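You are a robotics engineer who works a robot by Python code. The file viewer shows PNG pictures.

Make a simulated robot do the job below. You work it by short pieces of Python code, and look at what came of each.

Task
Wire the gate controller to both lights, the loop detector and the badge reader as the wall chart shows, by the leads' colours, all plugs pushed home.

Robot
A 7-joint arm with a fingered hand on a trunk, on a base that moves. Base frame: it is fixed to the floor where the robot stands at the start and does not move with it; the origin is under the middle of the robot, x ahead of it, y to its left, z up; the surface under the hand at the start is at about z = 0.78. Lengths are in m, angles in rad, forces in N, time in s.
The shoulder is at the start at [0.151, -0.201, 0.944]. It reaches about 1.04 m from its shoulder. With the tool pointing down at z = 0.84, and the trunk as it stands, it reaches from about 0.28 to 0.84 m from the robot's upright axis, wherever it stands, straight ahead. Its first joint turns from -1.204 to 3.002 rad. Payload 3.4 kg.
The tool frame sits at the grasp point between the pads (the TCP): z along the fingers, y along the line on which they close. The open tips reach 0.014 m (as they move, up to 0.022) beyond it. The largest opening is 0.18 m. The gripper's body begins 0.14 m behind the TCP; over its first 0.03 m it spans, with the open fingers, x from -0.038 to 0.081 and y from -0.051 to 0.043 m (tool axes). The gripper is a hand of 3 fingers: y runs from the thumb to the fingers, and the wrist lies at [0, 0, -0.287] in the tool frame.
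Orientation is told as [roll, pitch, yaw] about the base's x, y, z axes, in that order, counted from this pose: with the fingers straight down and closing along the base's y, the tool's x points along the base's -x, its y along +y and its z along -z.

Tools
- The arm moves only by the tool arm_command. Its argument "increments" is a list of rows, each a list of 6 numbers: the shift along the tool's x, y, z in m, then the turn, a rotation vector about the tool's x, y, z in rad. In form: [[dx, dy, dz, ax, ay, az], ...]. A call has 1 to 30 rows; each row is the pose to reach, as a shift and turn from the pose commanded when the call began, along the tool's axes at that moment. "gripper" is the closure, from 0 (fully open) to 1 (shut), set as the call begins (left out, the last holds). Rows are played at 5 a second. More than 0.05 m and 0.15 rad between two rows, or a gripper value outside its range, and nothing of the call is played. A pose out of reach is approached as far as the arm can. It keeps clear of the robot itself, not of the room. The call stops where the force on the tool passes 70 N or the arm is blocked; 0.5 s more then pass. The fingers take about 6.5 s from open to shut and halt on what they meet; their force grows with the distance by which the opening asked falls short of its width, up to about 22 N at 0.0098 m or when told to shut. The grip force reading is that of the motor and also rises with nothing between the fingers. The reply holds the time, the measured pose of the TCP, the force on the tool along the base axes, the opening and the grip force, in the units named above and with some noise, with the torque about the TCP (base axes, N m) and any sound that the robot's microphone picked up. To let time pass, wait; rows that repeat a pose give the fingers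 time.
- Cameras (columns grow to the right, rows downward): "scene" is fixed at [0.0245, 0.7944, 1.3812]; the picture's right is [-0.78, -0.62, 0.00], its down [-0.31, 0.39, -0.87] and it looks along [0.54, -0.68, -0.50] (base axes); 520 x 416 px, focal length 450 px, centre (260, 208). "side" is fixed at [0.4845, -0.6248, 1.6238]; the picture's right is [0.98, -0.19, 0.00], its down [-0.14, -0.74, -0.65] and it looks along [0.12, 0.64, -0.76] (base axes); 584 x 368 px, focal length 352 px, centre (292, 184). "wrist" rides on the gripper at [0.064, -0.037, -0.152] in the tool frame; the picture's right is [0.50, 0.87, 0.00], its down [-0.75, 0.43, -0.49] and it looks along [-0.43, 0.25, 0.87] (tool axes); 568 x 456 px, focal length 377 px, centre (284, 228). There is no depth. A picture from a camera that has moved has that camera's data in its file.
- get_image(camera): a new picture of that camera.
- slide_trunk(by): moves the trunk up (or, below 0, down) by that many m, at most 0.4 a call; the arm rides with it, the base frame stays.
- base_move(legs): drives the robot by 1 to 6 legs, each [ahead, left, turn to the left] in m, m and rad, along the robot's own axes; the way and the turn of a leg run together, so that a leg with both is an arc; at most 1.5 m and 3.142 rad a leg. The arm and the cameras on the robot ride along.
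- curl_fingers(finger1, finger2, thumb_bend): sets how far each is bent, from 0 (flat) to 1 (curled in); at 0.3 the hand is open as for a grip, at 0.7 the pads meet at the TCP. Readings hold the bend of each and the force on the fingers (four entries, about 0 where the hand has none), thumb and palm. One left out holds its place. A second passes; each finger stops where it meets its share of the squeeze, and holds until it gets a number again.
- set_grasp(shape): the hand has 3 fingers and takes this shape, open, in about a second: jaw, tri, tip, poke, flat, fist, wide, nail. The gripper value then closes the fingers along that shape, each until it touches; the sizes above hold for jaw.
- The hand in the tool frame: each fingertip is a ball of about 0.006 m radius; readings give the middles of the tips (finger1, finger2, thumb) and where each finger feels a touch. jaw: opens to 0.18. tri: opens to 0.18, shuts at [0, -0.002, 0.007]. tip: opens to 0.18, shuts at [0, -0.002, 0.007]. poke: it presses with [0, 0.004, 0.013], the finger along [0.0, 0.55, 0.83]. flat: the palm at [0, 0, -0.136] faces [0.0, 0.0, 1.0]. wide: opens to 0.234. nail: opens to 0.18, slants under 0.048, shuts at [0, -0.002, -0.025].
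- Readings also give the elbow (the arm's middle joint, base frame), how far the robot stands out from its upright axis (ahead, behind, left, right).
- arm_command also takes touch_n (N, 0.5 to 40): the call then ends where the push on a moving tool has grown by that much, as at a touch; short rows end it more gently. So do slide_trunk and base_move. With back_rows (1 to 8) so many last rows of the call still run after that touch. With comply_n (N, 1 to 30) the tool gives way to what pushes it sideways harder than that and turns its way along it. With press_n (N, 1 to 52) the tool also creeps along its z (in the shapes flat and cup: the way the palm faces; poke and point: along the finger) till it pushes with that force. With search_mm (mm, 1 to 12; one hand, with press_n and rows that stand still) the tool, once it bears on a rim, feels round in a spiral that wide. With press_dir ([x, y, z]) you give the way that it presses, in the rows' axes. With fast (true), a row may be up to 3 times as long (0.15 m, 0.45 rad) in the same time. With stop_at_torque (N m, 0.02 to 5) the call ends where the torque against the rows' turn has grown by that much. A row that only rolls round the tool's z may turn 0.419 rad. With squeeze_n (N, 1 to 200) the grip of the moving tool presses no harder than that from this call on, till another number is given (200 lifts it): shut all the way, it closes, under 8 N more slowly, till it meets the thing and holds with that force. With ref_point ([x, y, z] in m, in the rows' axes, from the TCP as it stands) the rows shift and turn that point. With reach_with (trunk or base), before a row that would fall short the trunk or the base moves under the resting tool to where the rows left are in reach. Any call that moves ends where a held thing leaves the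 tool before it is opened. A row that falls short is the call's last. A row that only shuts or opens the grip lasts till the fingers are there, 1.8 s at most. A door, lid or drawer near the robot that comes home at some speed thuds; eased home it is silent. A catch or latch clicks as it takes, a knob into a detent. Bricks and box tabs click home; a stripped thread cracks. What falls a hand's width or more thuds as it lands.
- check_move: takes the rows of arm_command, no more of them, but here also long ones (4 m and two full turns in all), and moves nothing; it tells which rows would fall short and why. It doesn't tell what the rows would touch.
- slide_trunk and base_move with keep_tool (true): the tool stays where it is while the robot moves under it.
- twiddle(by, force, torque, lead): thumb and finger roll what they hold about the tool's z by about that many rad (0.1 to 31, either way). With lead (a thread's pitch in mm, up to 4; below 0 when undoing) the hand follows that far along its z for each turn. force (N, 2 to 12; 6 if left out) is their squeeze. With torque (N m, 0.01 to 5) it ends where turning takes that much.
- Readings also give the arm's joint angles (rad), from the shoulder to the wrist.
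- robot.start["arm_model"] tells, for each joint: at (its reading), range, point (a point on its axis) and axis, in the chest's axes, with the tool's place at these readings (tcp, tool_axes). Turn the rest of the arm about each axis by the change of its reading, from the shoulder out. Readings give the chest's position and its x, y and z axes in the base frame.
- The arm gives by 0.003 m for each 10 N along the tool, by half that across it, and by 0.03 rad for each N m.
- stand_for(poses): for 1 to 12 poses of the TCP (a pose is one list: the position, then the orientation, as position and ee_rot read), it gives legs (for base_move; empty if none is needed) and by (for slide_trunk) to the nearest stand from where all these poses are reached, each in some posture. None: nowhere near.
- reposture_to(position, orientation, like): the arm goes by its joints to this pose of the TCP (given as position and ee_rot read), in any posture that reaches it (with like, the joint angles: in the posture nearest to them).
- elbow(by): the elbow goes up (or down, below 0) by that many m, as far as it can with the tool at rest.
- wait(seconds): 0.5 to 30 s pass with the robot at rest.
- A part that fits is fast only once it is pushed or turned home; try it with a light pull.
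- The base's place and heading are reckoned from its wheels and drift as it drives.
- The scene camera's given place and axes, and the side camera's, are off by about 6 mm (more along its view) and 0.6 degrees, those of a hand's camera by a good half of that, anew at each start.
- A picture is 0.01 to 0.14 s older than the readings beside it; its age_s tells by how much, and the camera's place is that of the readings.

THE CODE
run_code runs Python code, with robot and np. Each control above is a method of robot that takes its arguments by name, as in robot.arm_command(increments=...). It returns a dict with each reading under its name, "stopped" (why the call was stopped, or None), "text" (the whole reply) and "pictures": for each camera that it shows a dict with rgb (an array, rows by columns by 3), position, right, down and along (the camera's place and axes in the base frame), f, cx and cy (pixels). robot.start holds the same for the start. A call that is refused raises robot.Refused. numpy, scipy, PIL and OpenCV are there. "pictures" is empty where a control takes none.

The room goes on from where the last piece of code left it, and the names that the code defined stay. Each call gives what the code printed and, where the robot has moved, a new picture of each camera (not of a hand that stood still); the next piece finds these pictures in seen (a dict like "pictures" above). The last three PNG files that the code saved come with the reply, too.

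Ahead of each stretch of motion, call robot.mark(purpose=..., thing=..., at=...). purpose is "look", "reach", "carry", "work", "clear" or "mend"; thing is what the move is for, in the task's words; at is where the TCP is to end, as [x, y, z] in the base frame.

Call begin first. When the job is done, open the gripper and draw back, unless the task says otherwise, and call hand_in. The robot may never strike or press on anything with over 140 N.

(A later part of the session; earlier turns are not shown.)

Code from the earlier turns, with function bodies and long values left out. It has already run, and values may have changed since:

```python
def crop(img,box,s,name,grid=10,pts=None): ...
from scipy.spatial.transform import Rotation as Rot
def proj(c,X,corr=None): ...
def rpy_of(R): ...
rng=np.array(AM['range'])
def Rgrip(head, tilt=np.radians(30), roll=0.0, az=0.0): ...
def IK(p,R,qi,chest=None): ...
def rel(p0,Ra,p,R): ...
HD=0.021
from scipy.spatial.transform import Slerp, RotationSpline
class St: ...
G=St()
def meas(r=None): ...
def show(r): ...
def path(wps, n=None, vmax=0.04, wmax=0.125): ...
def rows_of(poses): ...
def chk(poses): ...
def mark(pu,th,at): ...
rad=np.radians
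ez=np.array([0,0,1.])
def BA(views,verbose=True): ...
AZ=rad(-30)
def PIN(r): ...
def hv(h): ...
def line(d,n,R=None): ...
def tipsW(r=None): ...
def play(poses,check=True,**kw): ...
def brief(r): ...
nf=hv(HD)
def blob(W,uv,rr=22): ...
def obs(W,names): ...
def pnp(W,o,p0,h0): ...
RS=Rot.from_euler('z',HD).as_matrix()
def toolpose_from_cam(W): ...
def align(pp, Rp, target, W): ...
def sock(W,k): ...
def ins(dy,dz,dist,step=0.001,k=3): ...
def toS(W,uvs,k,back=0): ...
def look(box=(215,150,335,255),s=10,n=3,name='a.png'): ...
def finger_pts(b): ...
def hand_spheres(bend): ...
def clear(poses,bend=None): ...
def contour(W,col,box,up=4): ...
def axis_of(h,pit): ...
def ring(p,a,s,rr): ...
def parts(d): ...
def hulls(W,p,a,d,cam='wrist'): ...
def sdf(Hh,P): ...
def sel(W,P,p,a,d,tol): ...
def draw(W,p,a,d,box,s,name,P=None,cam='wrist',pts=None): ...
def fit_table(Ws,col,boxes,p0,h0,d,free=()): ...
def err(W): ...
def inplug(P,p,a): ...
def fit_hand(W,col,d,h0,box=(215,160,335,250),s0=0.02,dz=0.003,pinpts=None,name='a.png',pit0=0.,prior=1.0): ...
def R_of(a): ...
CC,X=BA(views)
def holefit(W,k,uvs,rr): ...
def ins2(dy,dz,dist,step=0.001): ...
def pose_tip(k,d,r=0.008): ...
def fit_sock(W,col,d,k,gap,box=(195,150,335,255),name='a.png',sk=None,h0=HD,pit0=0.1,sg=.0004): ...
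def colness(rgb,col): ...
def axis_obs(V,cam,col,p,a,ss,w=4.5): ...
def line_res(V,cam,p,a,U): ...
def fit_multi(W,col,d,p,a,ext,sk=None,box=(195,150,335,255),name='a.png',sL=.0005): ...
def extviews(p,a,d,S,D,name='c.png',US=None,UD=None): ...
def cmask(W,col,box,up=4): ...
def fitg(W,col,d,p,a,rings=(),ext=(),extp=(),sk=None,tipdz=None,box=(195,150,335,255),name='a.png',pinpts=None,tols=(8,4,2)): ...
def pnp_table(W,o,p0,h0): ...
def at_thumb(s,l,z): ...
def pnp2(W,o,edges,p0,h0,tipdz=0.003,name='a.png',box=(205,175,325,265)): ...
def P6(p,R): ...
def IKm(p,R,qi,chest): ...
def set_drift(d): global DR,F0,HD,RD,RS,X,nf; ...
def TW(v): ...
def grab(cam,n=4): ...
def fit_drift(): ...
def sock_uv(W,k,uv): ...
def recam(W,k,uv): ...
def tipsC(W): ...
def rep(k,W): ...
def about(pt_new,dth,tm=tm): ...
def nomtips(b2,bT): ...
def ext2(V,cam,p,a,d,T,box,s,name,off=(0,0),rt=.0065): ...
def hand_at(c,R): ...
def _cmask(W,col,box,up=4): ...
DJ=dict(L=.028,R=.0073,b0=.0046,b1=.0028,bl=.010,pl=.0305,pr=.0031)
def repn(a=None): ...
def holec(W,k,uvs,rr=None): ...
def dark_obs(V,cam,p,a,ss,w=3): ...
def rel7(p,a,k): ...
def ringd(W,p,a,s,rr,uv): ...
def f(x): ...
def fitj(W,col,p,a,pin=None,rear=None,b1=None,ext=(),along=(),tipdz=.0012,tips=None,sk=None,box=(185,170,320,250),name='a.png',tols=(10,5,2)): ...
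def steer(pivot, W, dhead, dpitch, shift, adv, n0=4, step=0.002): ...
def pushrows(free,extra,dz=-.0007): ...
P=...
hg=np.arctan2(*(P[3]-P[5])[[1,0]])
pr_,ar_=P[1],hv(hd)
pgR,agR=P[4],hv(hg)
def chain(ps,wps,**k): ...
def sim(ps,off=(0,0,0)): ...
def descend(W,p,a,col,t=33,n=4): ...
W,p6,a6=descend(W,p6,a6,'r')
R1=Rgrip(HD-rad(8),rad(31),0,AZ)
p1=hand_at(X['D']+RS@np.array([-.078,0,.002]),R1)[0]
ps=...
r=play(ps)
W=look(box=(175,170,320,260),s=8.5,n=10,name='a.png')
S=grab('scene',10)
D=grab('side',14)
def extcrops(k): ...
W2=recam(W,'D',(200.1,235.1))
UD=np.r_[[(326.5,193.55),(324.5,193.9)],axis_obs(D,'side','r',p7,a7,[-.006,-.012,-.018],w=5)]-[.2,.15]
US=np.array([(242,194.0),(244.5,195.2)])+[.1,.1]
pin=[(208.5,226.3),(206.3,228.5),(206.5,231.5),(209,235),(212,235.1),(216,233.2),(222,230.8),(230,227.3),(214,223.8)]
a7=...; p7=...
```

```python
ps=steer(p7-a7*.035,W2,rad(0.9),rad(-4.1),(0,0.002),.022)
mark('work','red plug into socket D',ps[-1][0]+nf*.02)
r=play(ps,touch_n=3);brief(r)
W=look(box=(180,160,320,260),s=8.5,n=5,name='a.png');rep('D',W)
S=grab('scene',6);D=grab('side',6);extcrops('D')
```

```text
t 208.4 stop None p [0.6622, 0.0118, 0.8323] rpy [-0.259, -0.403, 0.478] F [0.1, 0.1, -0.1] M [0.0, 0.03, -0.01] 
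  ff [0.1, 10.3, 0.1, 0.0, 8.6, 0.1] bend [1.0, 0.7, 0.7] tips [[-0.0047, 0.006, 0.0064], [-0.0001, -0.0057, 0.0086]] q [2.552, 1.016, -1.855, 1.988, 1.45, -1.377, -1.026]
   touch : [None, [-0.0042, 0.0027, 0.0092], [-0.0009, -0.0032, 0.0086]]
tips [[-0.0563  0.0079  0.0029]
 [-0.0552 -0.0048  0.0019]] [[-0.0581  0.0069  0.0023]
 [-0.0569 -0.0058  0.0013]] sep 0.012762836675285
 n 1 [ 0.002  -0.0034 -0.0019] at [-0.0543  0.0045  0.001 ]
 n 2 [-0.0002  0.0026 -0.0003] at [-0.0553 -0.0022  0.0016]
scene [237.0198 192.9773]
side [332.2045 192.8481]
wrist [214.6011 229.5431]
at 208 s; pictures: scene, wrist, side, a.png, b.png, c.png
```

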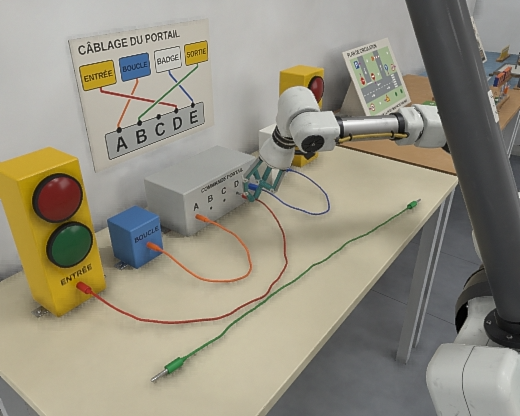

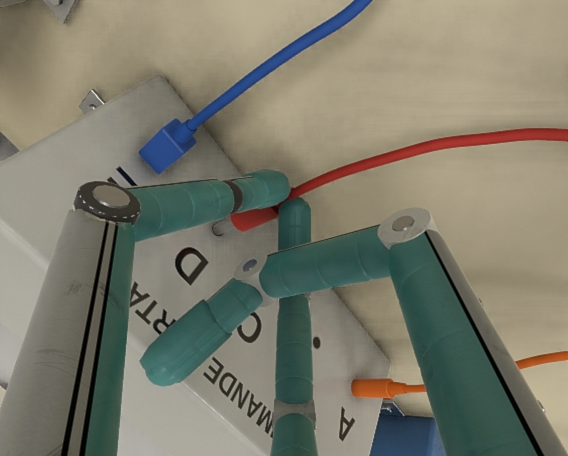

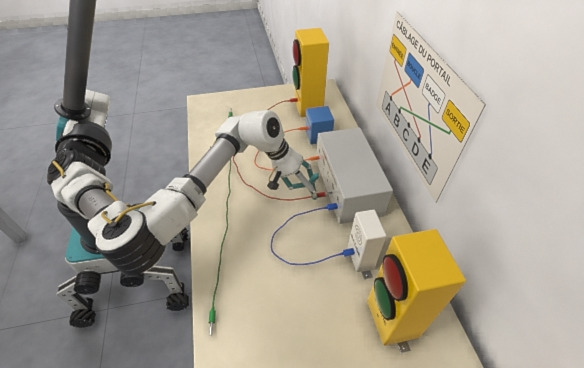

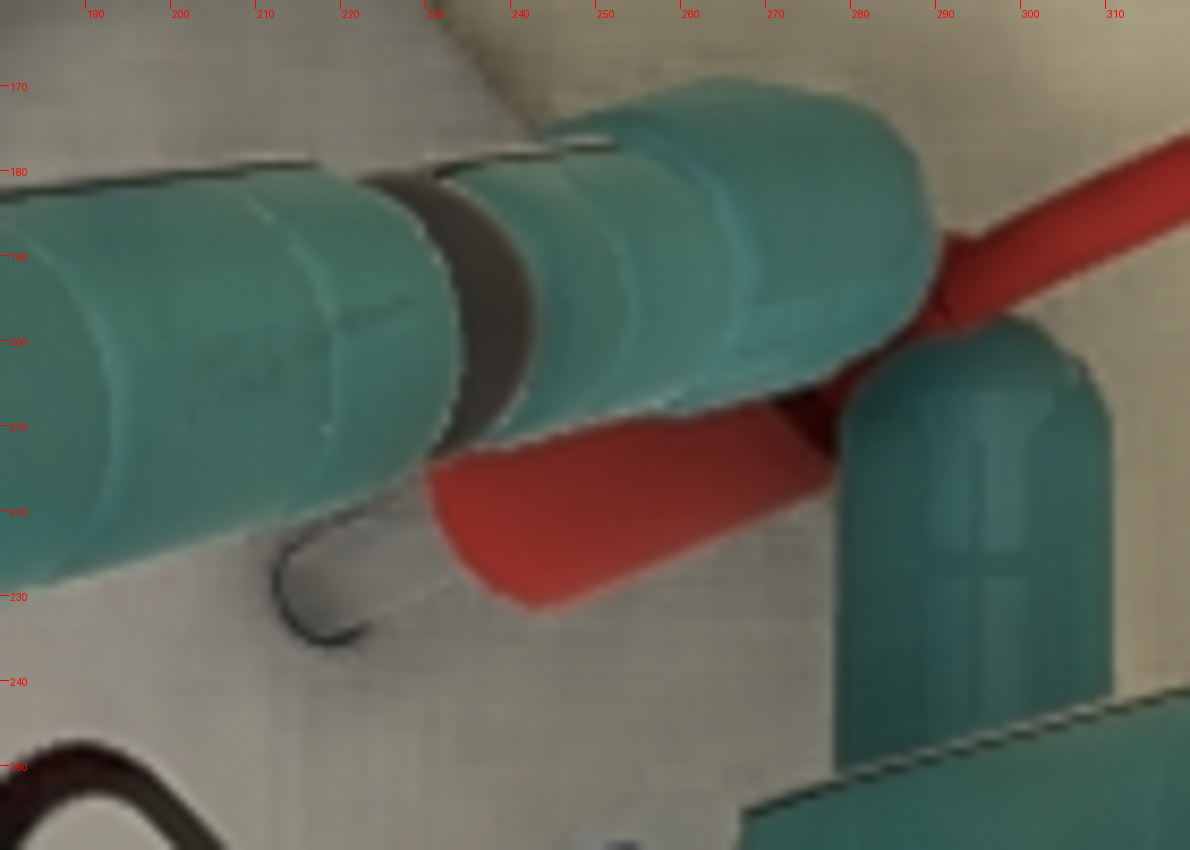

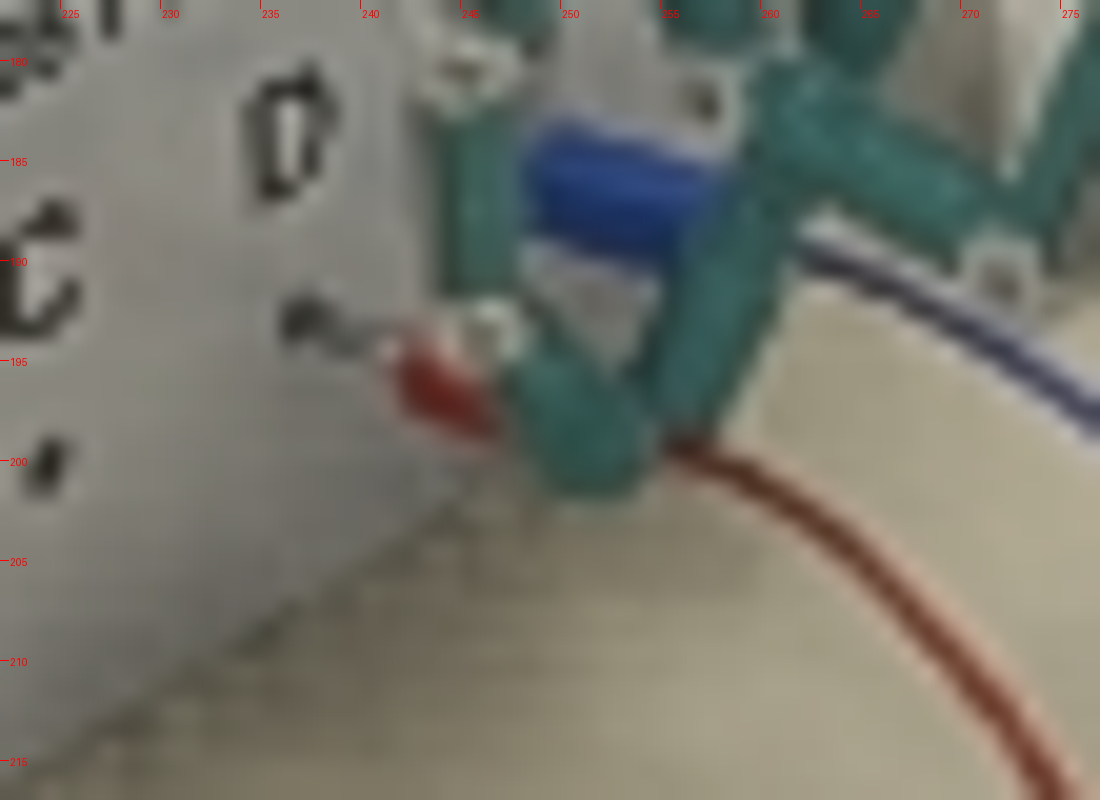

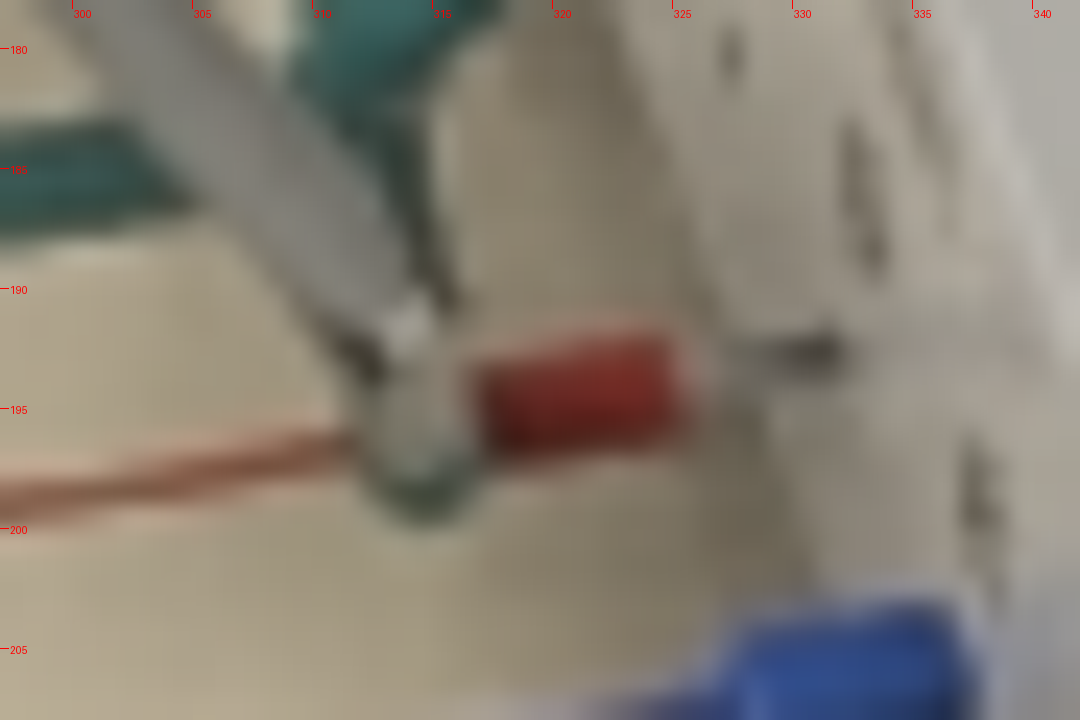

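```python
r=play(pushrows(.017,.0145,dz=-.001),touch_n=17);brief(r)
W=look(box=(180,160,320,260),s=8.5,n=5,name='a.png');rep('D',W)
```

```text
t 210.6 stop stopped in row 9: the force on the tool changed by as much as was asked; the commanded pose now lies on the row's line, as far along as the tool got p [0.6727, 0.0138, 0.8324] rpy [-0.249, -0.387, 0.473] F [-5.9, 2.5, 2.0] M [0.0, 0.04, -0.03] 
  ff [0.1, 10.6, 0.1, 0.0, 11.2, 0.1] bend [1.0, 0.7, 0.7] tips [[-0.0034, 0.0038, 0.006], [-0.0002, -0.0089, 0.0082]] q [2.532, 0.983, -1.841, 1.93, 1.468, -1.381, -1.049]
   touch : [None, [-0.0025, 0.0014, 0.0093], [-0.0021, -0.0075, 0.009]]
   stopped in row 9 : the force on the tool changed by as much as was asked; the commanded pose now lies on the row's line, as far along as the tool got
tips [[-0.0464  0.0071  0.0033]
 [-0.0437 -0.0059  0.003 ]] [[-0.0456  0.0068  0.0029]
 [-0.043  -0.0062  0.0027]] sep 0.0132804367398064
 n 1 [ 0.0015 -0.0028 -0.0028] at [-0.0449  0.0044  0.0006]
 n 2 [ 0.0015  0.002  -0.0003] at [-0.0423 -0.0039  0.0027]
at 211 s; pictures: scene, wrist, side, a.png
```

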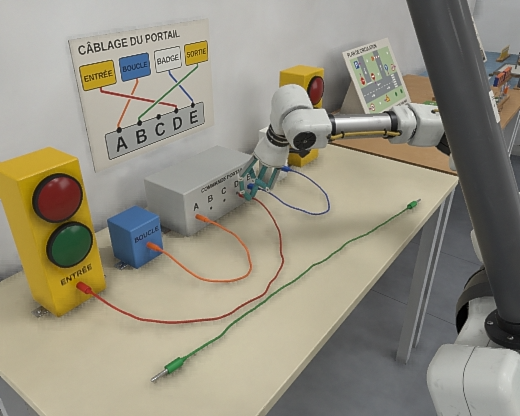

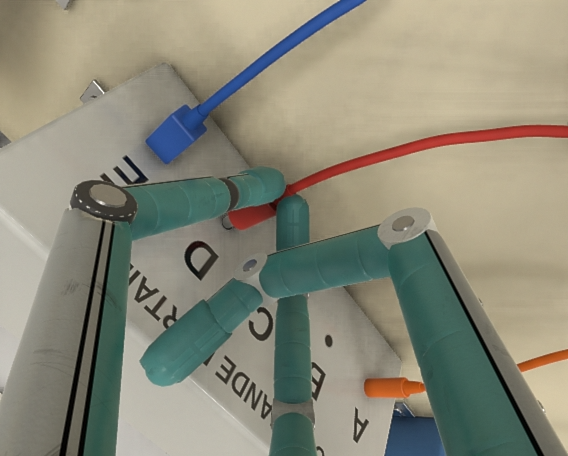

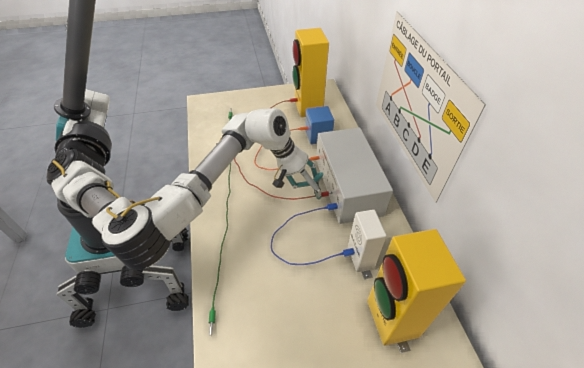

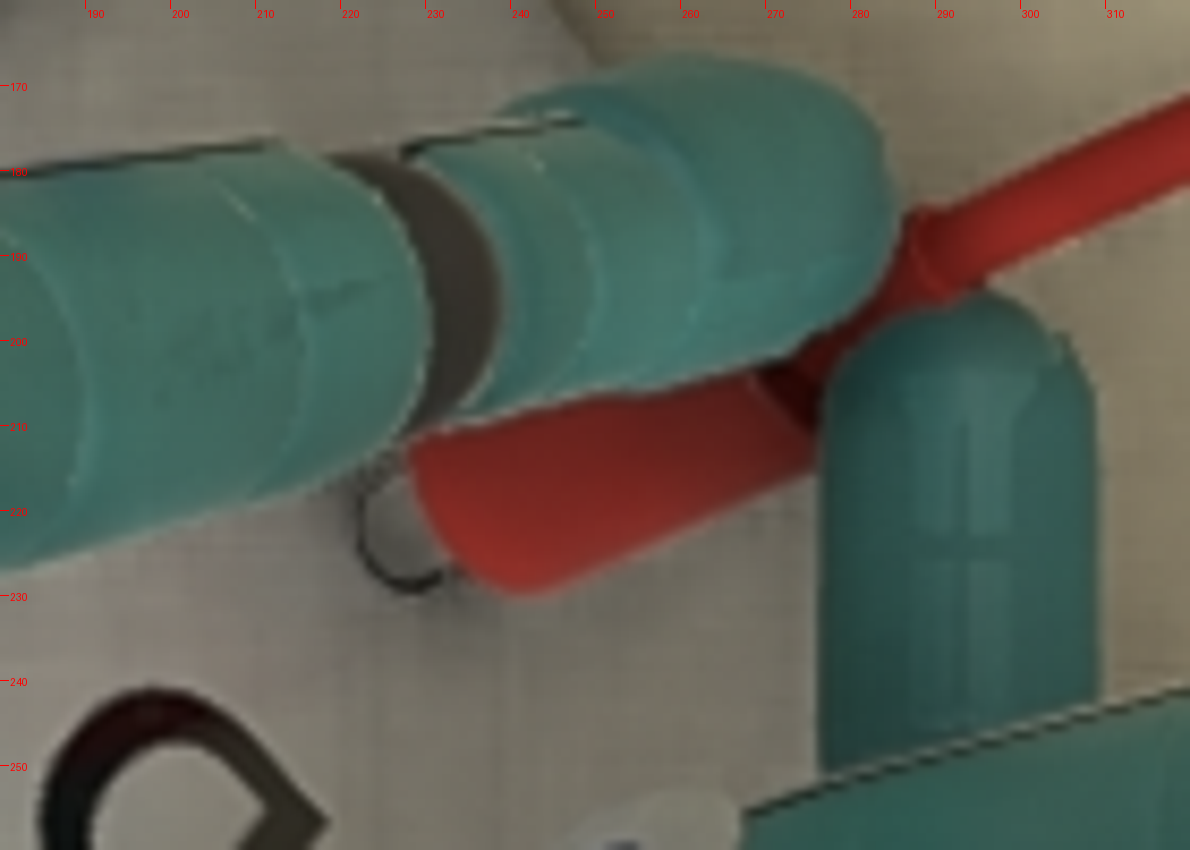

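```python
print((G.p-meas()[0])@RS)
xs=np.arange(.0015,.0181,.0015)
ps=[(G.p+RS@np.array([x,.002*min(1,x/.0045),.0008*min(1,x/.0045)]),G.R) for x in xs]
r=play(ps,touch_n=18);brief(r)
W=look(box=(180,160,320,260),s=8.5,n=5,name='a.png');rep('D',W)
```

```text
[-0.     -0.0021  0.0002]
t 213.2 stop None p [0.6848, 0.0144, 0.8337] rpy [-0.249, -0.387, 0.468] F [-19.6, -0.5, 0.3] M [0.04, 0.14, -0.12] 
  ff [0.0, 13.3, 0.1, 0.1, 22.4, 0.0] bend [1.0, 0.7, 0.7] tips [[-0.0031, 0.0054, 0.0054], [-0.0003, -0.0081, 0.008]] q [2.515, 0.951, -1.836, 1.881, 1.468, -1.377, -1.063]
   touch : [None, [-0.0034, 0.002, 0.0094], [-0.0035, -0.0077, 0.0116]]
   heard : snap
tips [[-0.0353  0.0088  0.0047]
 [-0.0319 -0.0048  0.0044]] [[-0.0344  0.0074  0.0045]
 [-0.0311 -0.0062  0.0042]] sep 0.014030324301312498
 n 1 [ 0.0031 -0.0032 -0.0027] at [-0.0321  0.0056  0.002 ]
 n 2 [ 0.0041  0.0014 -0.0021] at [-0.0278 -0.0034  0.0022]
at 213 s; pictures: scene, wrist, side, a.png
```

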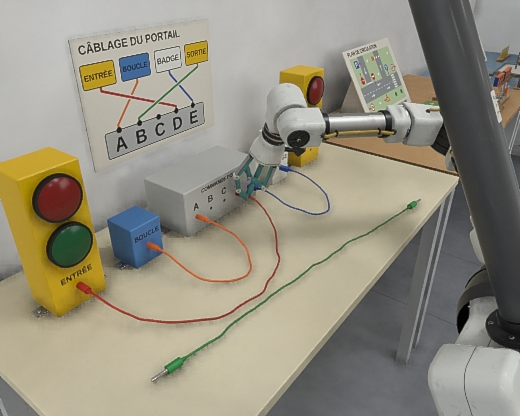

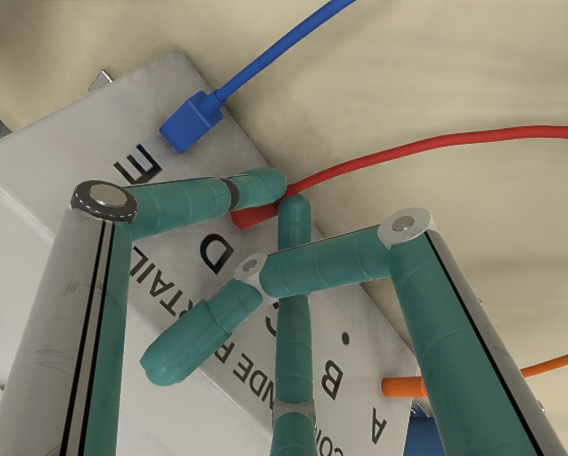

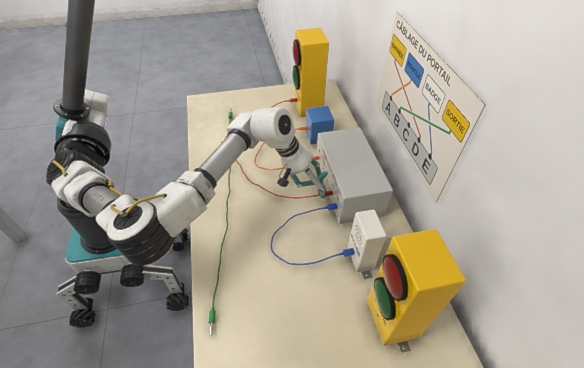

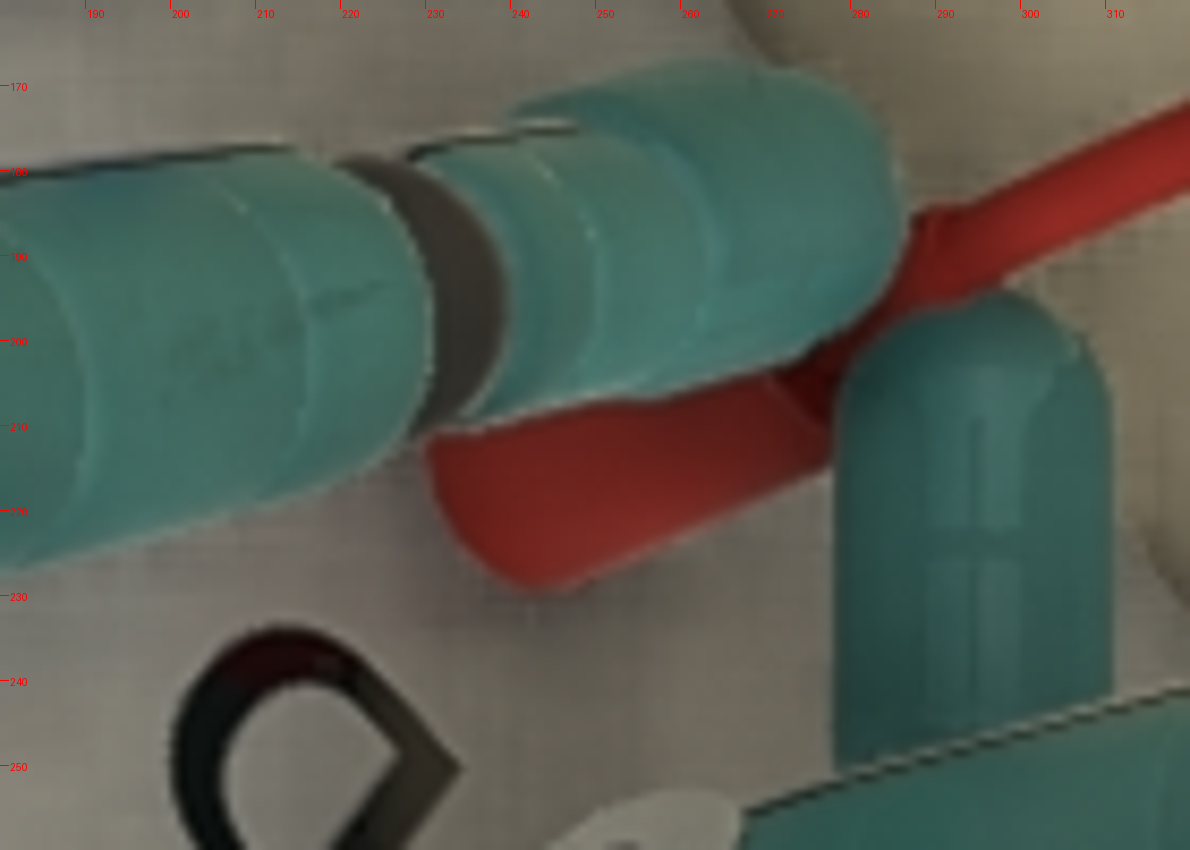

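```python
r=play(line(RS@np.array([-.0115,-.001,0]),4));brief(r)
mark('clear','red plug at socket D',G.p)
r=robot.curl_fingers(finger2=0.63,thumb_bend=0.63);G.last=r;brief(r)
W=look(box=(180,160,320,260),s=7)
S=grab('scene',10);D=grab('side',14)
crop(D,(190,285,240,345),16,'b.png',grid=5)
```

```text
t 214.6 stop None p [0.6826, 0.0128, 0.8335] rpy [-0.255, -0.396, 0.475] F [2.3, 0.1, -0.3] M [0.0, -0.02, -0.02] 
  ff [0.0, 3.8, 0.0, 0.0, 3.5, 0.1] bend [1.0, 0.69, 0.69] tips [[-0.0057, 0.006, 0.0078], [-0.0003, -0.007, 0.0069]] q [2.519, 0.972, -1.829, 1.911, 1.454, -1.377, -1.054]
   touch : [None, [-0.0039, 0.0015, 0.0098], [-0.0009, -0.0034, 0.0093]]
t 216.0 stop None p [0.6812, 0.0133, 0.833] rpy [-0.254, -0.396, 0.472] F [-0.6, -0.5, 0.3] M [-0.01, 0.02, 0.0] 
  ff [0.0, 0.1, 0.1, 0.0, 0.0, 0.0] bend [1.0, 0.63, 0.63] tips [[-0.019, 0.0108, 0.007], [0.0002, -0.0222, 0.0074]] q [2.519, 0.974, -1.829, 1.915, 1.454, -1.379, -1.052]
   mean force : [0.74, 0.02, 0.36]
at 216 s; pictures: scene, wrist, side, a.png, b.png
```

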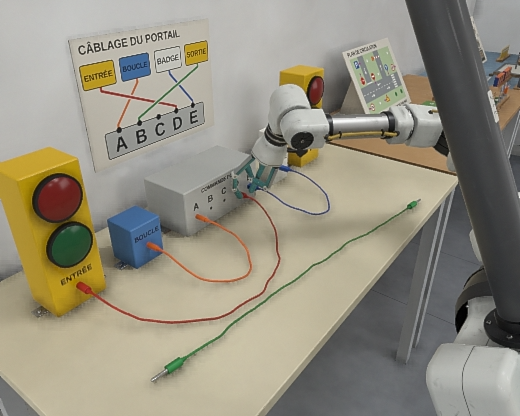

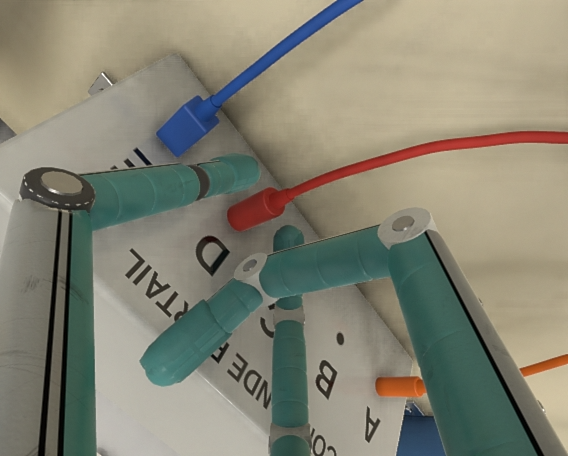

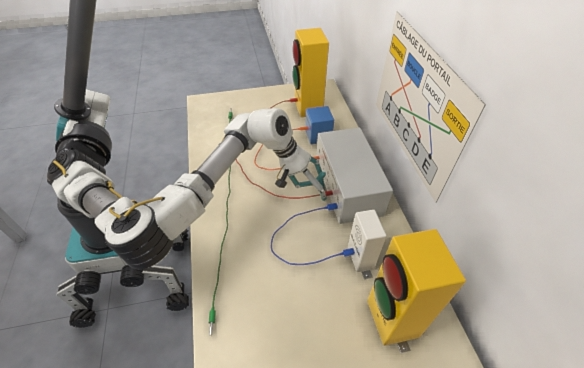

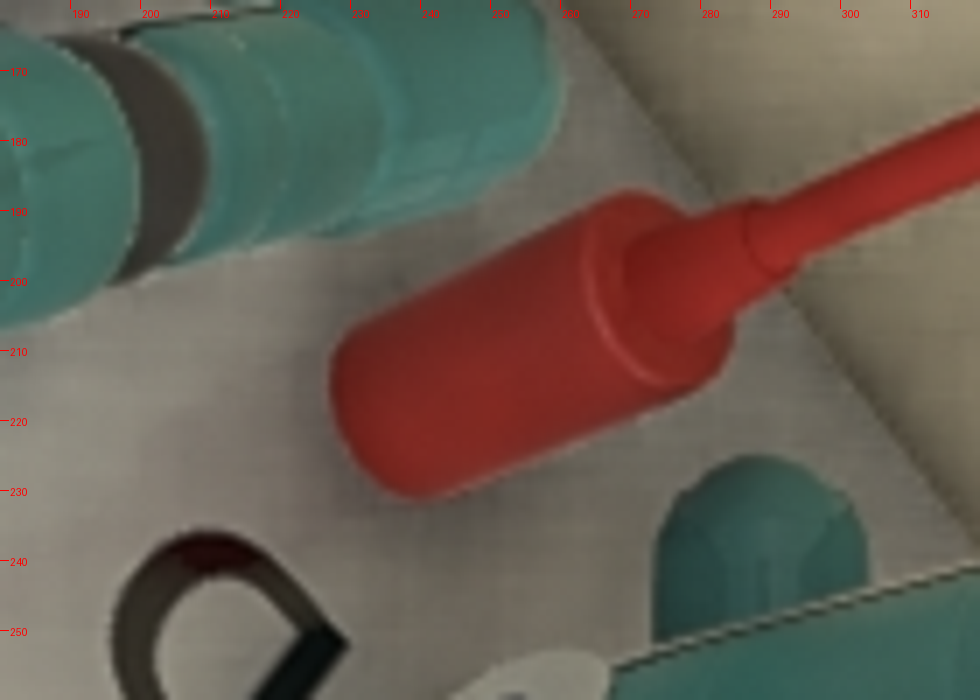

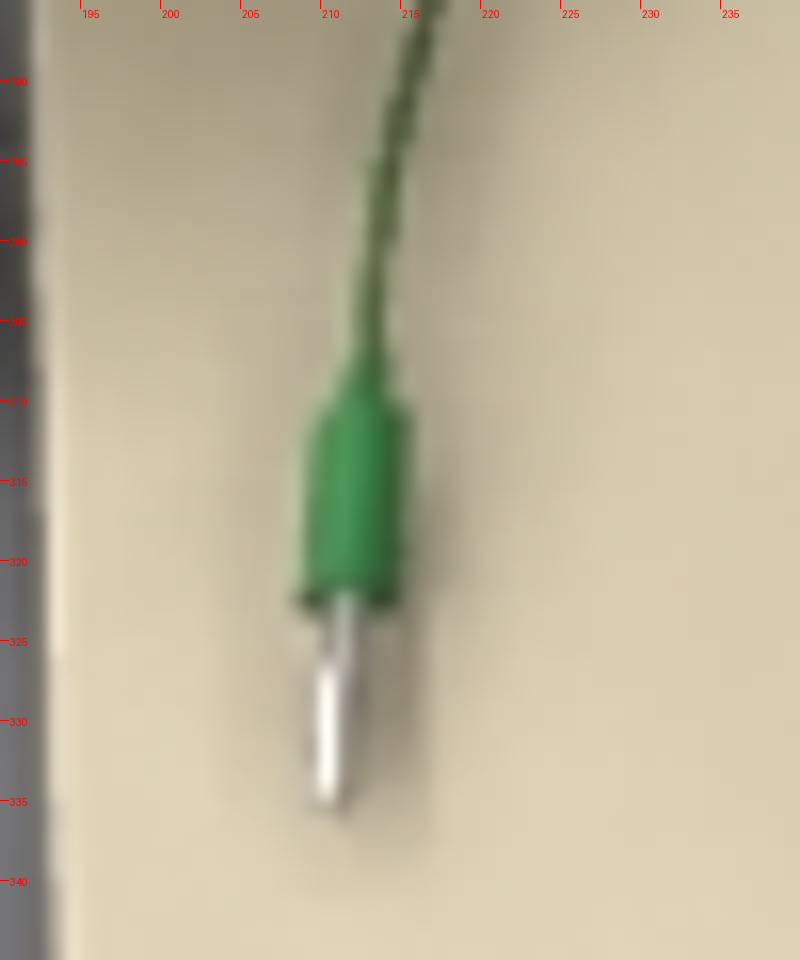

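```python
pgR=P[4]+np.array([0,.003,0])
for t in (22,26,29,31,33):
    Rg=Rgrip(hg,rad(t),0,AZ);pg=hand_at(pgR-agR*.0355,Rg)[0];pre=pg+ez*.016-ar_*.003
    ps0=path([(G.p+np.array([-.020,0,.03]),G.R),(np.array([.53,-.10,.875]),None),(pre+ez*.02-agR*.012,Rg),(pre,Rg)])
    R1=Rgrip(HD-rad(6),rad(t),0,AZ);p1=hand_at(X['SORTIE']+RS@np.array([-.078,0,.002]),R1)[0]
    ps1=chain(ps0,[(pg,Rg),(pg+ez*.03,Rg),(p1-nf*.02+ez*.01,R1),(p1,R1),(p1+nf*.055,R1)])
    print(t,clear(ps0),chk(ps0),chk(ps0+ps1))
sim((ps0+ps1)[::2])
```

```text
22 {'ctl': (0.0219, 0, 34)} (False, 'would fall short: row 13, 14, 15, 16, 17, 18 (row 13: joint 1, 6 at its end (1 is at the shoulder); short by 0.023 m and 0.07 rad; another posture of the arm reaches the last pose; with reach_with the robot looks for a place from which the rows are in reach)\nfingertips at the last pose, as now bent (base frame): [[0.357, -0.257, 0.89], [0.376, -0.258, 0.807], [0.338, -0.253, 0.807]]') (False, 'would fall short: row 11, 12, 13, 14, 15, 16, 17, 18, 19, 20 (row 11: joint 1, 6 at its end (1 is at the shoulder); short by 0.023 m and 0.07 rad; another posture of the arm reaches the last pose; with reach_with the robot looks for a place from which the rows are in reach)\nfingertips at the last pose, as now bent (base frame): [[0.717, -0.36, 0.914], [0.717, -0.341, 0.83], [0.714, -0.379, 0.83]]')
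26 {'ctl': (0.0219, 0, 34)} (False, 'would fall short: row 13, 14, 15, 16, 17, 18 (row 13: joint 1, 6 at its end (1 is at the shoulder); short by 0.028 m and 0.105 rad; another posture of the arm reaches the last pose; with reach_with the robot looks for a place from which the rows are in reach)\nfingertips at the last pose, as now bent (base frame): [[0.358, -0.251, 0.891], [0.376, -0.258, 0.807], [0.338, -0.253, 0.807]]') (False, 'would fall short: row 11, 12, 13, 14, 15, 16, 17, 18, 19, 20 (row 11: joint 1, 6 at its end (1 is at the shoulder); short by 0.028 m and 0.105 rad; another posture of the arm reaches the last pose; with reach_with the robot looks for a place from which the rows are in reach)\nfingertips at the last pose, as now bent (base frame): [[0.711, -0.36, 0.914], [0.717, -0.341, 0.83], [0.714, -0.379, 0.83]]')
29 {'ctl': (0.0219, 0, 34)} (False, 'would fall short: row 13, 14, 15, 16, 17, 18 (row 13: joint 1, 6 at its end (1 is at the shoulder); short by 0.032 m and 0.105 rad; another posture of the arm reaches the last pose; with reach_with the robot looks for a place from which the rows are in reach)\nfingertips at the last pose, as now bent (base frame): [[0.358, -0.247, 0.891], [0.376, -0.258, 0.807], [0.338, -0.253, 0.807]]') (False, 'would fall short: row 11, 12, 13, 14, 15, 16, 17, 18, 19, 20 (row 11: joint 1, 6 at its end (1 is at the shoulder); short by 0.032 m and 0.105 rad; another posture of the arm reaches the last pose; with reach_with the robot looks for a place from which the rows are in reach)\nfingertips at the last pose, as now bent (base frame): [[0.707, -0.359, 0.914], [0.717, -0.341, 0.831], [0.714, -0.379, 0.831]]')
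31 {'ctl': (0.0219, 0, 34)} (False, 'would fall short: row 13, 14, 15, 16, 17, 18 (row 13: joint 1, 6 at its end (1 is at the shoulder); short by 0.034 m and 0.122 rad; another posture of the arm reaches the last pose; with reach_with the robot looks for a place from which the rows are in reach)\nfingertips at the last pose, as now bent (base frame): [[0.359, -0.244, 0.891], [0.376, -0.258, 0.808], [0.338, -0.253, 0.808]]') (False, 'would fall short: row 11, 12, 13, 14, 15, 16, 17, 18, 19, 20 (row 11: joint 1, 6 at its end (1 is at the shoulder); short by 0.034 m and 0.122 rad; another posture of the arm reaches the last pose; with reach_with the robot looks for a place from which the rows are in reach)\nfingertips at the last pose, as now bent (base frame): [[0.704, -0.359, 0.914], [0.717, -0.341, 0.831], [0.714, -0.379, 0.831]]')
33 {'ctl': (0.0219, 0, 34)} (False, 'would fall short: row 12, 13, 14, 15, 16, 17, 18 (row 12: joint 1, 6 at its end (1 is at the shoulder); short by 0.004 m and 0.017 rad; another posture of the arm reaches the last pose; with reach_with the robot looks for a place from which the rows are in reach)\nfingertips at the last pose, as now bent (base frame): [[0.359, -0.241, 0.89], [0.376, -0.258, 0.808], [0.338, -0.253, 0.808]]') (False, 'would fall short: row 10, 11, 12, 13, 14, 15, 16, 17, 18, 19, 20 (row 10: joint 1, 6 at its end (1 is at the shoulder); short by 0.004 m and 0.017 rad; another posture of the arm reaches the last pose; with reach_with the robot looks for a place from which the rows are in reach)\nfingertips at the last pose, as now bent (base frame): [[0.701, -0.359, 0.914], [0.717, -0.341, 0.831], [0.714, -0.379, 0.831]]')
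[0.6745 0.0128 0.843 ] [ 2.53  0.97 -1.83  1.91  1.46 -1.39 -1.06] 0.0 elbow [ 0.2563 -0.1929  1.0426]
[0.6465 0.0097 0.8663] [ 2.58  1.   -1.81  1.98  1.48 -1.47 -0.95] 0.0 elbow [ 0.2438 -0.1984  1.0514]
[ 0.6056 -0.023   0.8719] [ 2.63  1.06 -1.83  2.09  1.46 -1.6  -0.7 ] 0.0 elbow [ 0.223  -0.2116  1.0505]
[ 0.5601 -0.0714  0.8745] [ 2.68  1.14 -1.84  2.17  1.44 -1.74 -0.51] 0.0 elbow [ 0.1943 -0.2295  1.0408]
[ 0.5147 -0.1118  0.8746] [ 2.78  1.21 -1.94  2.24  1.46 -1.85 -0.32] 0.0001 elbow [ 0.167  -0.2414  1.0384]
[ 0.4604 -0.1478  0.8685] [ 2.82  1.3  -1.95  2.31  1.48 -1.99 -0.13] 0.0002 elbow [ 0.1398 -0.2548  1.0199]
[ 0.4058 -0.1832  0.8561] [ 2.97  1.37 -2.17  2.34  1.46 -2.01  0.05] 0.03 elbow [ 0.1144 -0.2634  1.0073]
[ 0.3674 -0.2154  0.8387] [ 2.97  1.38 -2.29  2.29  1.43 -2.01  0.24] 0.0625 elbow [ 0.1132 -0.2648  1.0007]
[ 0.3579 -0.2377  0.8171] [ 2.97  1.39 -2.37  2.24  1.4  -2.01  0.32] 0.0625 elbow [ 0.1121 -0.2658  0.996 ]
[ 0.3574 -0.2441  0.7972] [ 2.97  1.43 -2.4   2.26  1.35 -2.01  0.3 ] 0.0528 elbow [ 0.1022 -0.2695  0.9819]
[ 0.3579 -0.2457  0.8231] [ 2.97  1.44 -2.34  2.24  1.34 -2.01  0.21] 0.0662 elbow [ 0.0997 -0.27    0.9809]
[ 0.3727 -0.2547  0.8288] [ 0.95  1.85 -0.27  2.39  1.4  -1.84 -0.03] 0.0002 elbow [ 0.0205 -0.2635  1.0379]
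[ 0.4037 -0.2727  0.8331] [ 1.05  1.89 -0.4   2.34  1.33 -1.66 -0.31] 0.0001 elbow [ 0.0037 -0.2606  1.0438]
[ 0.4462 -0.2957  0.8363] [ 1.08  1.88 -0.46  2.23  1.3  -1.49 -0.61] 0.0 elbow [ 0.0026 -0.262   1.0387]
[ 0.4952 -0.3199  0.8385] [ 1.06  1.81 -0.43  2.08  1.3  -1.38 -0.94] 0.0 elbow [ 0.0194 -0.2684  1.0171]
[ 0.5459 -0.3413  0.8398] [ 1.1   1.6  -0.34  1.87  1.28 -1.43 -1.32] 0.0 elbow [ 0.0623 -0.2761  0.9554]
[ 0.5933 -0.3559  0.8405] [ 1.34  1.38 -0.39  1.64  1.23 -1.53 -1.72] 0.0 elbow [ 0.1238 -0.2662  0.9031]
[ 0.6384 -0.3599  0.8336] [ 1.52  1.22 -0.46  1.41  1.21 -1.57 -2.03] 0.0 elbow [ 0.1803 -0.2472  0.8891]
[ 0.6904 -0.3588  0.8307] [ 1.69  1.06 -0.55  1.19  1.09 -1.56 -2.11] 0.0 elbow [ 0.238  -0.2192  0.8938]
at 216 s; pictures: scene, wrist, side
```

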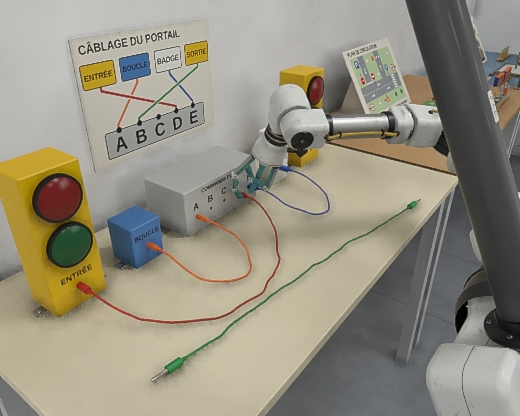

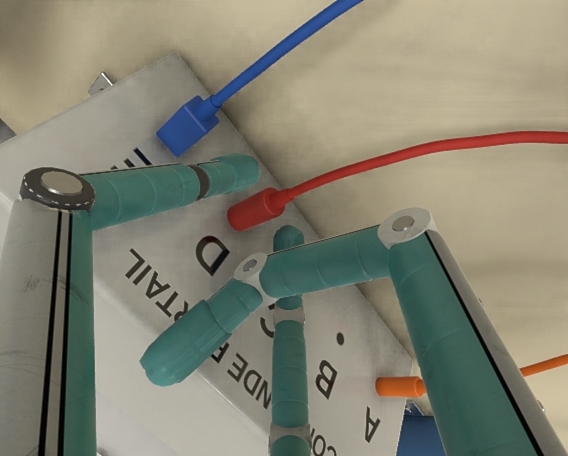

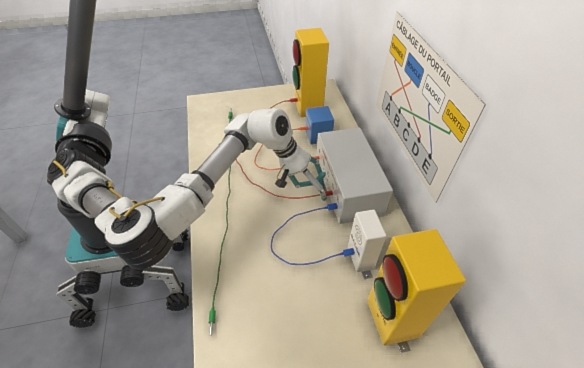

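```python
t=32
def keyposes(t):
    Rg=Rgrip(hg,rad(t),0,AZ);K=[hand_at(pgR-agR*.0355+ez*.025,Rg)]
    R1=Rgrip(HD-rad(6),rad(t),0,AZ);K.append(hand_at(X['SORTIE']-nf*.025,R1))
    K.append(hand_at(np.array([.415,.21,.80]),Rgrip(rad(85),rad(t-4),0,AZ)))
    K.append(hand_at(X['B']-nf*.025,R1));return K
K=keyposes(t)
b0=np.array(G.last['robot x, y, heading']);cp0=np.array(G.last['chest position']);ca0=np.array(G.last['chest axes']).T
def chest_at(dx,dy,th):
    Rz=Rot.from_euler('z',th).as_matrix();o=np.r_[b0[:2],0];return (o+[dx,dy,0]+Rz@(cp0-o),Rz@ca0)
def interp(a,b,n):
    sl=Slerp([0,1],Rot.from_matrix([a[1],b[1]]));return [(a[0]*(1-f)+b[0]*f,sl(f).as_matrix()) for f in np.arange(1,n+1)/n]
res=[]
for dx in (-.1,0,.08):
  for dy in (0,-.15,-.3,-.45):
    for th in (0,-.25,-.5):
        ch=chest_at(dx,dy,th);q=np.array(G.last['joint angles']);prev=(G.p,G.R);o=[]
        for k in K:
            em=0
            for p,R in interp(prev,k,3):
                q,e=IKm(p,R,q,ch);em=max(em,e)
            prev=k;o.append((round(em,3),round(float(np.minimum(q-rng[:,0],rng[:,1]-q).min()),2)))
        print(dx,dy,th,[(float(a),b) for a,b in o])
print(robot.stand_for(poses=[P6(*k) for k in K])['text'])
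```

```text
-0.1 0 0 [(0.0, 0.01), (0.012, 0.32), (0.0, 0.41), (0.0, 0.66)]
-0.1 0 -0.25 [(0.0, 0.2), (0.032, 0.32), (0.0, 0.5), (0.0, 0.63)]
-0.1 0 -0.5 [(0.0, 0.24), (0.066, 0.32), (0.0, 0.41), (0.0, 0.15)]
-0.1 -0.15 0 [(0.0, 0.09), (0.0, 0.5), (0.0, 0.45), (0.0, 0.48)]
-0.1 -0.15 -0.25 [(0.0, 0.2), (0.0, 0.66), (0.0, 0.66), (0.0, 0.32)]
-0.1 -0.15 -0.5 [(0.0, 0.24), (0.019, 0.32), (0.0, 0.33), (0.028, 0.0)]
-0.1 -0.3 0 [(0.0, 0.18), (0.0, 0.42), (0.0, 0.54), (0.0, 0.37)]
-0.1 -0.3 -0.25 [(0.0, 0.22), (0.0, 0.58), (0.0, 0.35), (0.015, 0.0)]
-0.1 -0.3 -0.5 [(0.003, 0.2), (0.0, 0.29), (0.004, 0.0), (0.1, 0.0)]
-0.1 -0.45 0 [(0.0, 0.23), (0.0, 0.43), (0.0, 0.34), (0.019, 0.0)]
-0.1 -0.45 -0.25 [(0.001, 0.2), (0.0, 0.56), (0.012, 0.0), (0.098, 0.0)]
-0.1 -0.45 -0.5 [(0.085, 0.03), (0.0, 0.13), (0.106, 0.0), (0.191, 0.0)]
0 0 0 [(0.063, 0.0), (0.0, 0.46), (0.0, 0.11), (0.0, 0.37)]
0 0 -0.25 [(0.0, 0.11), (0.0, 0.6), (0.0, 0.27), (0.0, 0.49)]
0 0 -0.5 [(0.0, 0.2), (0.002, 0.35), (0.0, 0.46), (0.0, 0.45)]
0 -0.15 0 [(0.01, 0.0), (0.0, 0.34), (0.0, 0.14), (0.0, 0.32)]
0 -0.15 -0.25 [(0.0, 0.17), (0.0, 0.49), (0.0, 0.34), (0.0, 0.43)]
0 -0.15 -0.5 [(0.0, 0.26), (0.0, 0.63), (0.0, 0.47), (0.0, 0.14)]
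0 -0.3 0 [(0.0, 0.07), (0.0, 0.32), (0.0, 0.34), (0.0, 0.4)]
0 -0.3 -0.25 [(0.0, 0.2), (0.0, 0.45), (0.0, 0.43), (0.0, 0.16)]
0 -0.3 -0.5 [(0.0, 0.25), (0.0, 0.56), (0.0, 0.11), (0.053, 0.0)]
0 -0.45 0 [(0.0, 0.2), (0.0, 0.35), (0.0, 0.37), (0.0, 0.13)]
0 -0.45 -0.25 [(0.0, 0.24), (0.0, 0.46), (0.0, 0.04), (0.06, 0.0)]
0 -0.45 -0.5 [(0.049, 0.15), (0.0, 0.45), (0.079, 0.0), (0.15, 0.0)]
0.08 0 0 [(0.016, 0.0), (0.0, 0.5), (0.025, 0.0), (0.015, 0.26)]
0.08 0 -0.25 [(0.001, 0.0), (0.0, 0.49), (0.0, 0.04), (0.0, 0.24)]
0.08 0 -0.5 [(0.0, 0.2), (0.0, 0.63), (0.0, 0.21), (0.0, 0.49)]
0.08 -0.15 0 [(0.063, 0.0), (0.016, 0.26), (0.014, 0.0), (0.009, 0.22)]
0.08 -0.15 -0.25 [(0.011, 0.0), (0.0, 0.41), (0.0, 0.11), (0.0, 0.2)]
0.08 -0.15 -0.5 [(0.0, 0.13), (0.0, 0.54), (0.0, 0.3), (0.0, 0.26)]
0.08 -0.3 0 [(0.031, 0.0), (0.024, 0.27), (0.008, 0.15), (0.0, 0.21)]
0.08 -0.3 -0.25 [(0.0, 0.05), (0.0, 0.41), (0.0, 0.34), (0.0, 0.23)]
0.08 -0.3 -0.5 [(0.0, 0.2), (0.0, 0.5), (0.0, 0.16), (0.023, 0.0)]
0.08 -0.45 0 [(0.0, 0.12), (0.0, 0.29), (0.0, 0.35), (0.0, 0.19)]
0.08 -0.45 -0.25 [(0.0, 0.2), (0.0, 0.43), (0.0, 0.06), (0.039, 0.0)]
0.08 -0.45 -0.5 [(0.028, 0.2), (0.0, 0.48), (0.066, 0.0), (0.125, 0.0)]
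legs: [[0.075, -0.075, 0.0]]
by: 0.0
at 216 s; pictures: scene, wrist, side
```

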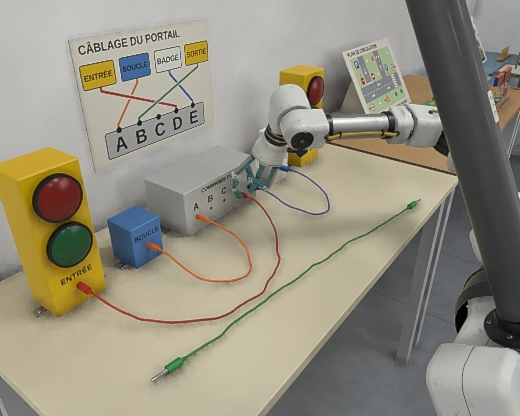

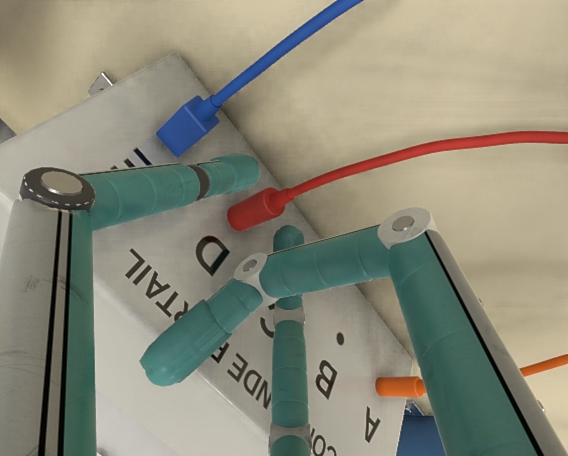

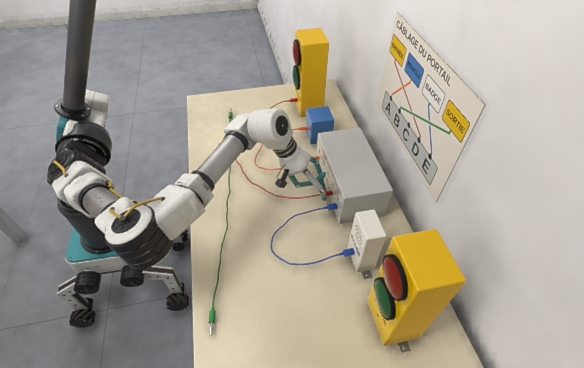

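```python
pm_=np.array([.575,-.005,.875])
ps=path([(G.p+np.array([-.020,0,.03]),G.R),(pm_,Rgrip(rad(-38),rad(30),0,AZ))])
print(clear(ps),len(ps))
Rg=Rgrip(hg,rad(33),0,AZ);pg=hand_at(pgR-agR*.0355,Rg)[0]
mark('reach','green lead, right plug',pg)
r=play(ps);brief(r)
r=robot.base_move(legs=[[0,0,-0.35]]);G.last=r;brief(r);print(r['robot x, y, heading'])
G.p,G.R=meas()
pre=pg+ez*.018-agR*.003
ps0=path([(pre+ez*.025-agR*.008+np.array([.008,0,0]),Rg),(pre,Rg)])
R1=Rgrip(HD-rad(6),rad(33),0,AZ);p1=hand_at(X['SORTIE']+RS@np.array([-.078,0,.002]),R1)[0]
ps1=chain(ps0,[(pg,Rg),(pg+ez*.03,Rg),(p1-nf*.02+ez*.01,R1),(p1,R1),(p1+nf*.055,R1)])
print(chk(ps0),chk(ps0+ps1))
```

```text
{'ctl': (0.0216, 0, 34)} 9
t 218.3 stop None p [0.5767, -0.0039, 0.8749] rpy [-0.28, -0.449, -0.076] F [-0.3, 0.7, -0.5] M [-0.01, -0.01, 0.05] 
  ff [0.1, 0.1, 0.1, 0.1, 0.0, 0.0] bend [1.0, 0.63, 0.63] tips [[-0.019, 0.0108, 0.007], [0.0002, -0.0222, 0.0074]] q [2.679, 1.005, -1.848, 2.187, 1.475, -1.712, -0.337]
t 219.9 stop None p [0.4253, -0.2214, 0.8744] rpy [-0.28, -0.449, -0.427] F [0.8, -0.4, -0.1] M [0.0, 0.0, 0.0] 
  ff [0.0, 0.1, 0.0, 0.1, 0.0, 0.0] bend [1.0, 0.63, 0.63] tips [[-0.019, 0.0108, 0.007], [0.0002, -0.0222, 0.0074]] q [2.679, 1.002, -1.848, 2.185, 1.477, -1.712, -0.337]
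[-0.112, 0.3161, -0.351]
(True, 'every row is in reach\nfingertips at the last pose, as now bent (base frame): [[0.358, -0.242, 0.893], [0.375, -0.259, 0.81], [0.337, -0.254, 0.81]]') (True, 'every row is in reach\nfingertips at the last pose, as now bent (base frame): [[0.7, -0.359, 0.914], [0.716, -0.342, 0.832], [0.713, -0.38, 0.832]]')
at 220 s; pictures: scene, wrist, side
```

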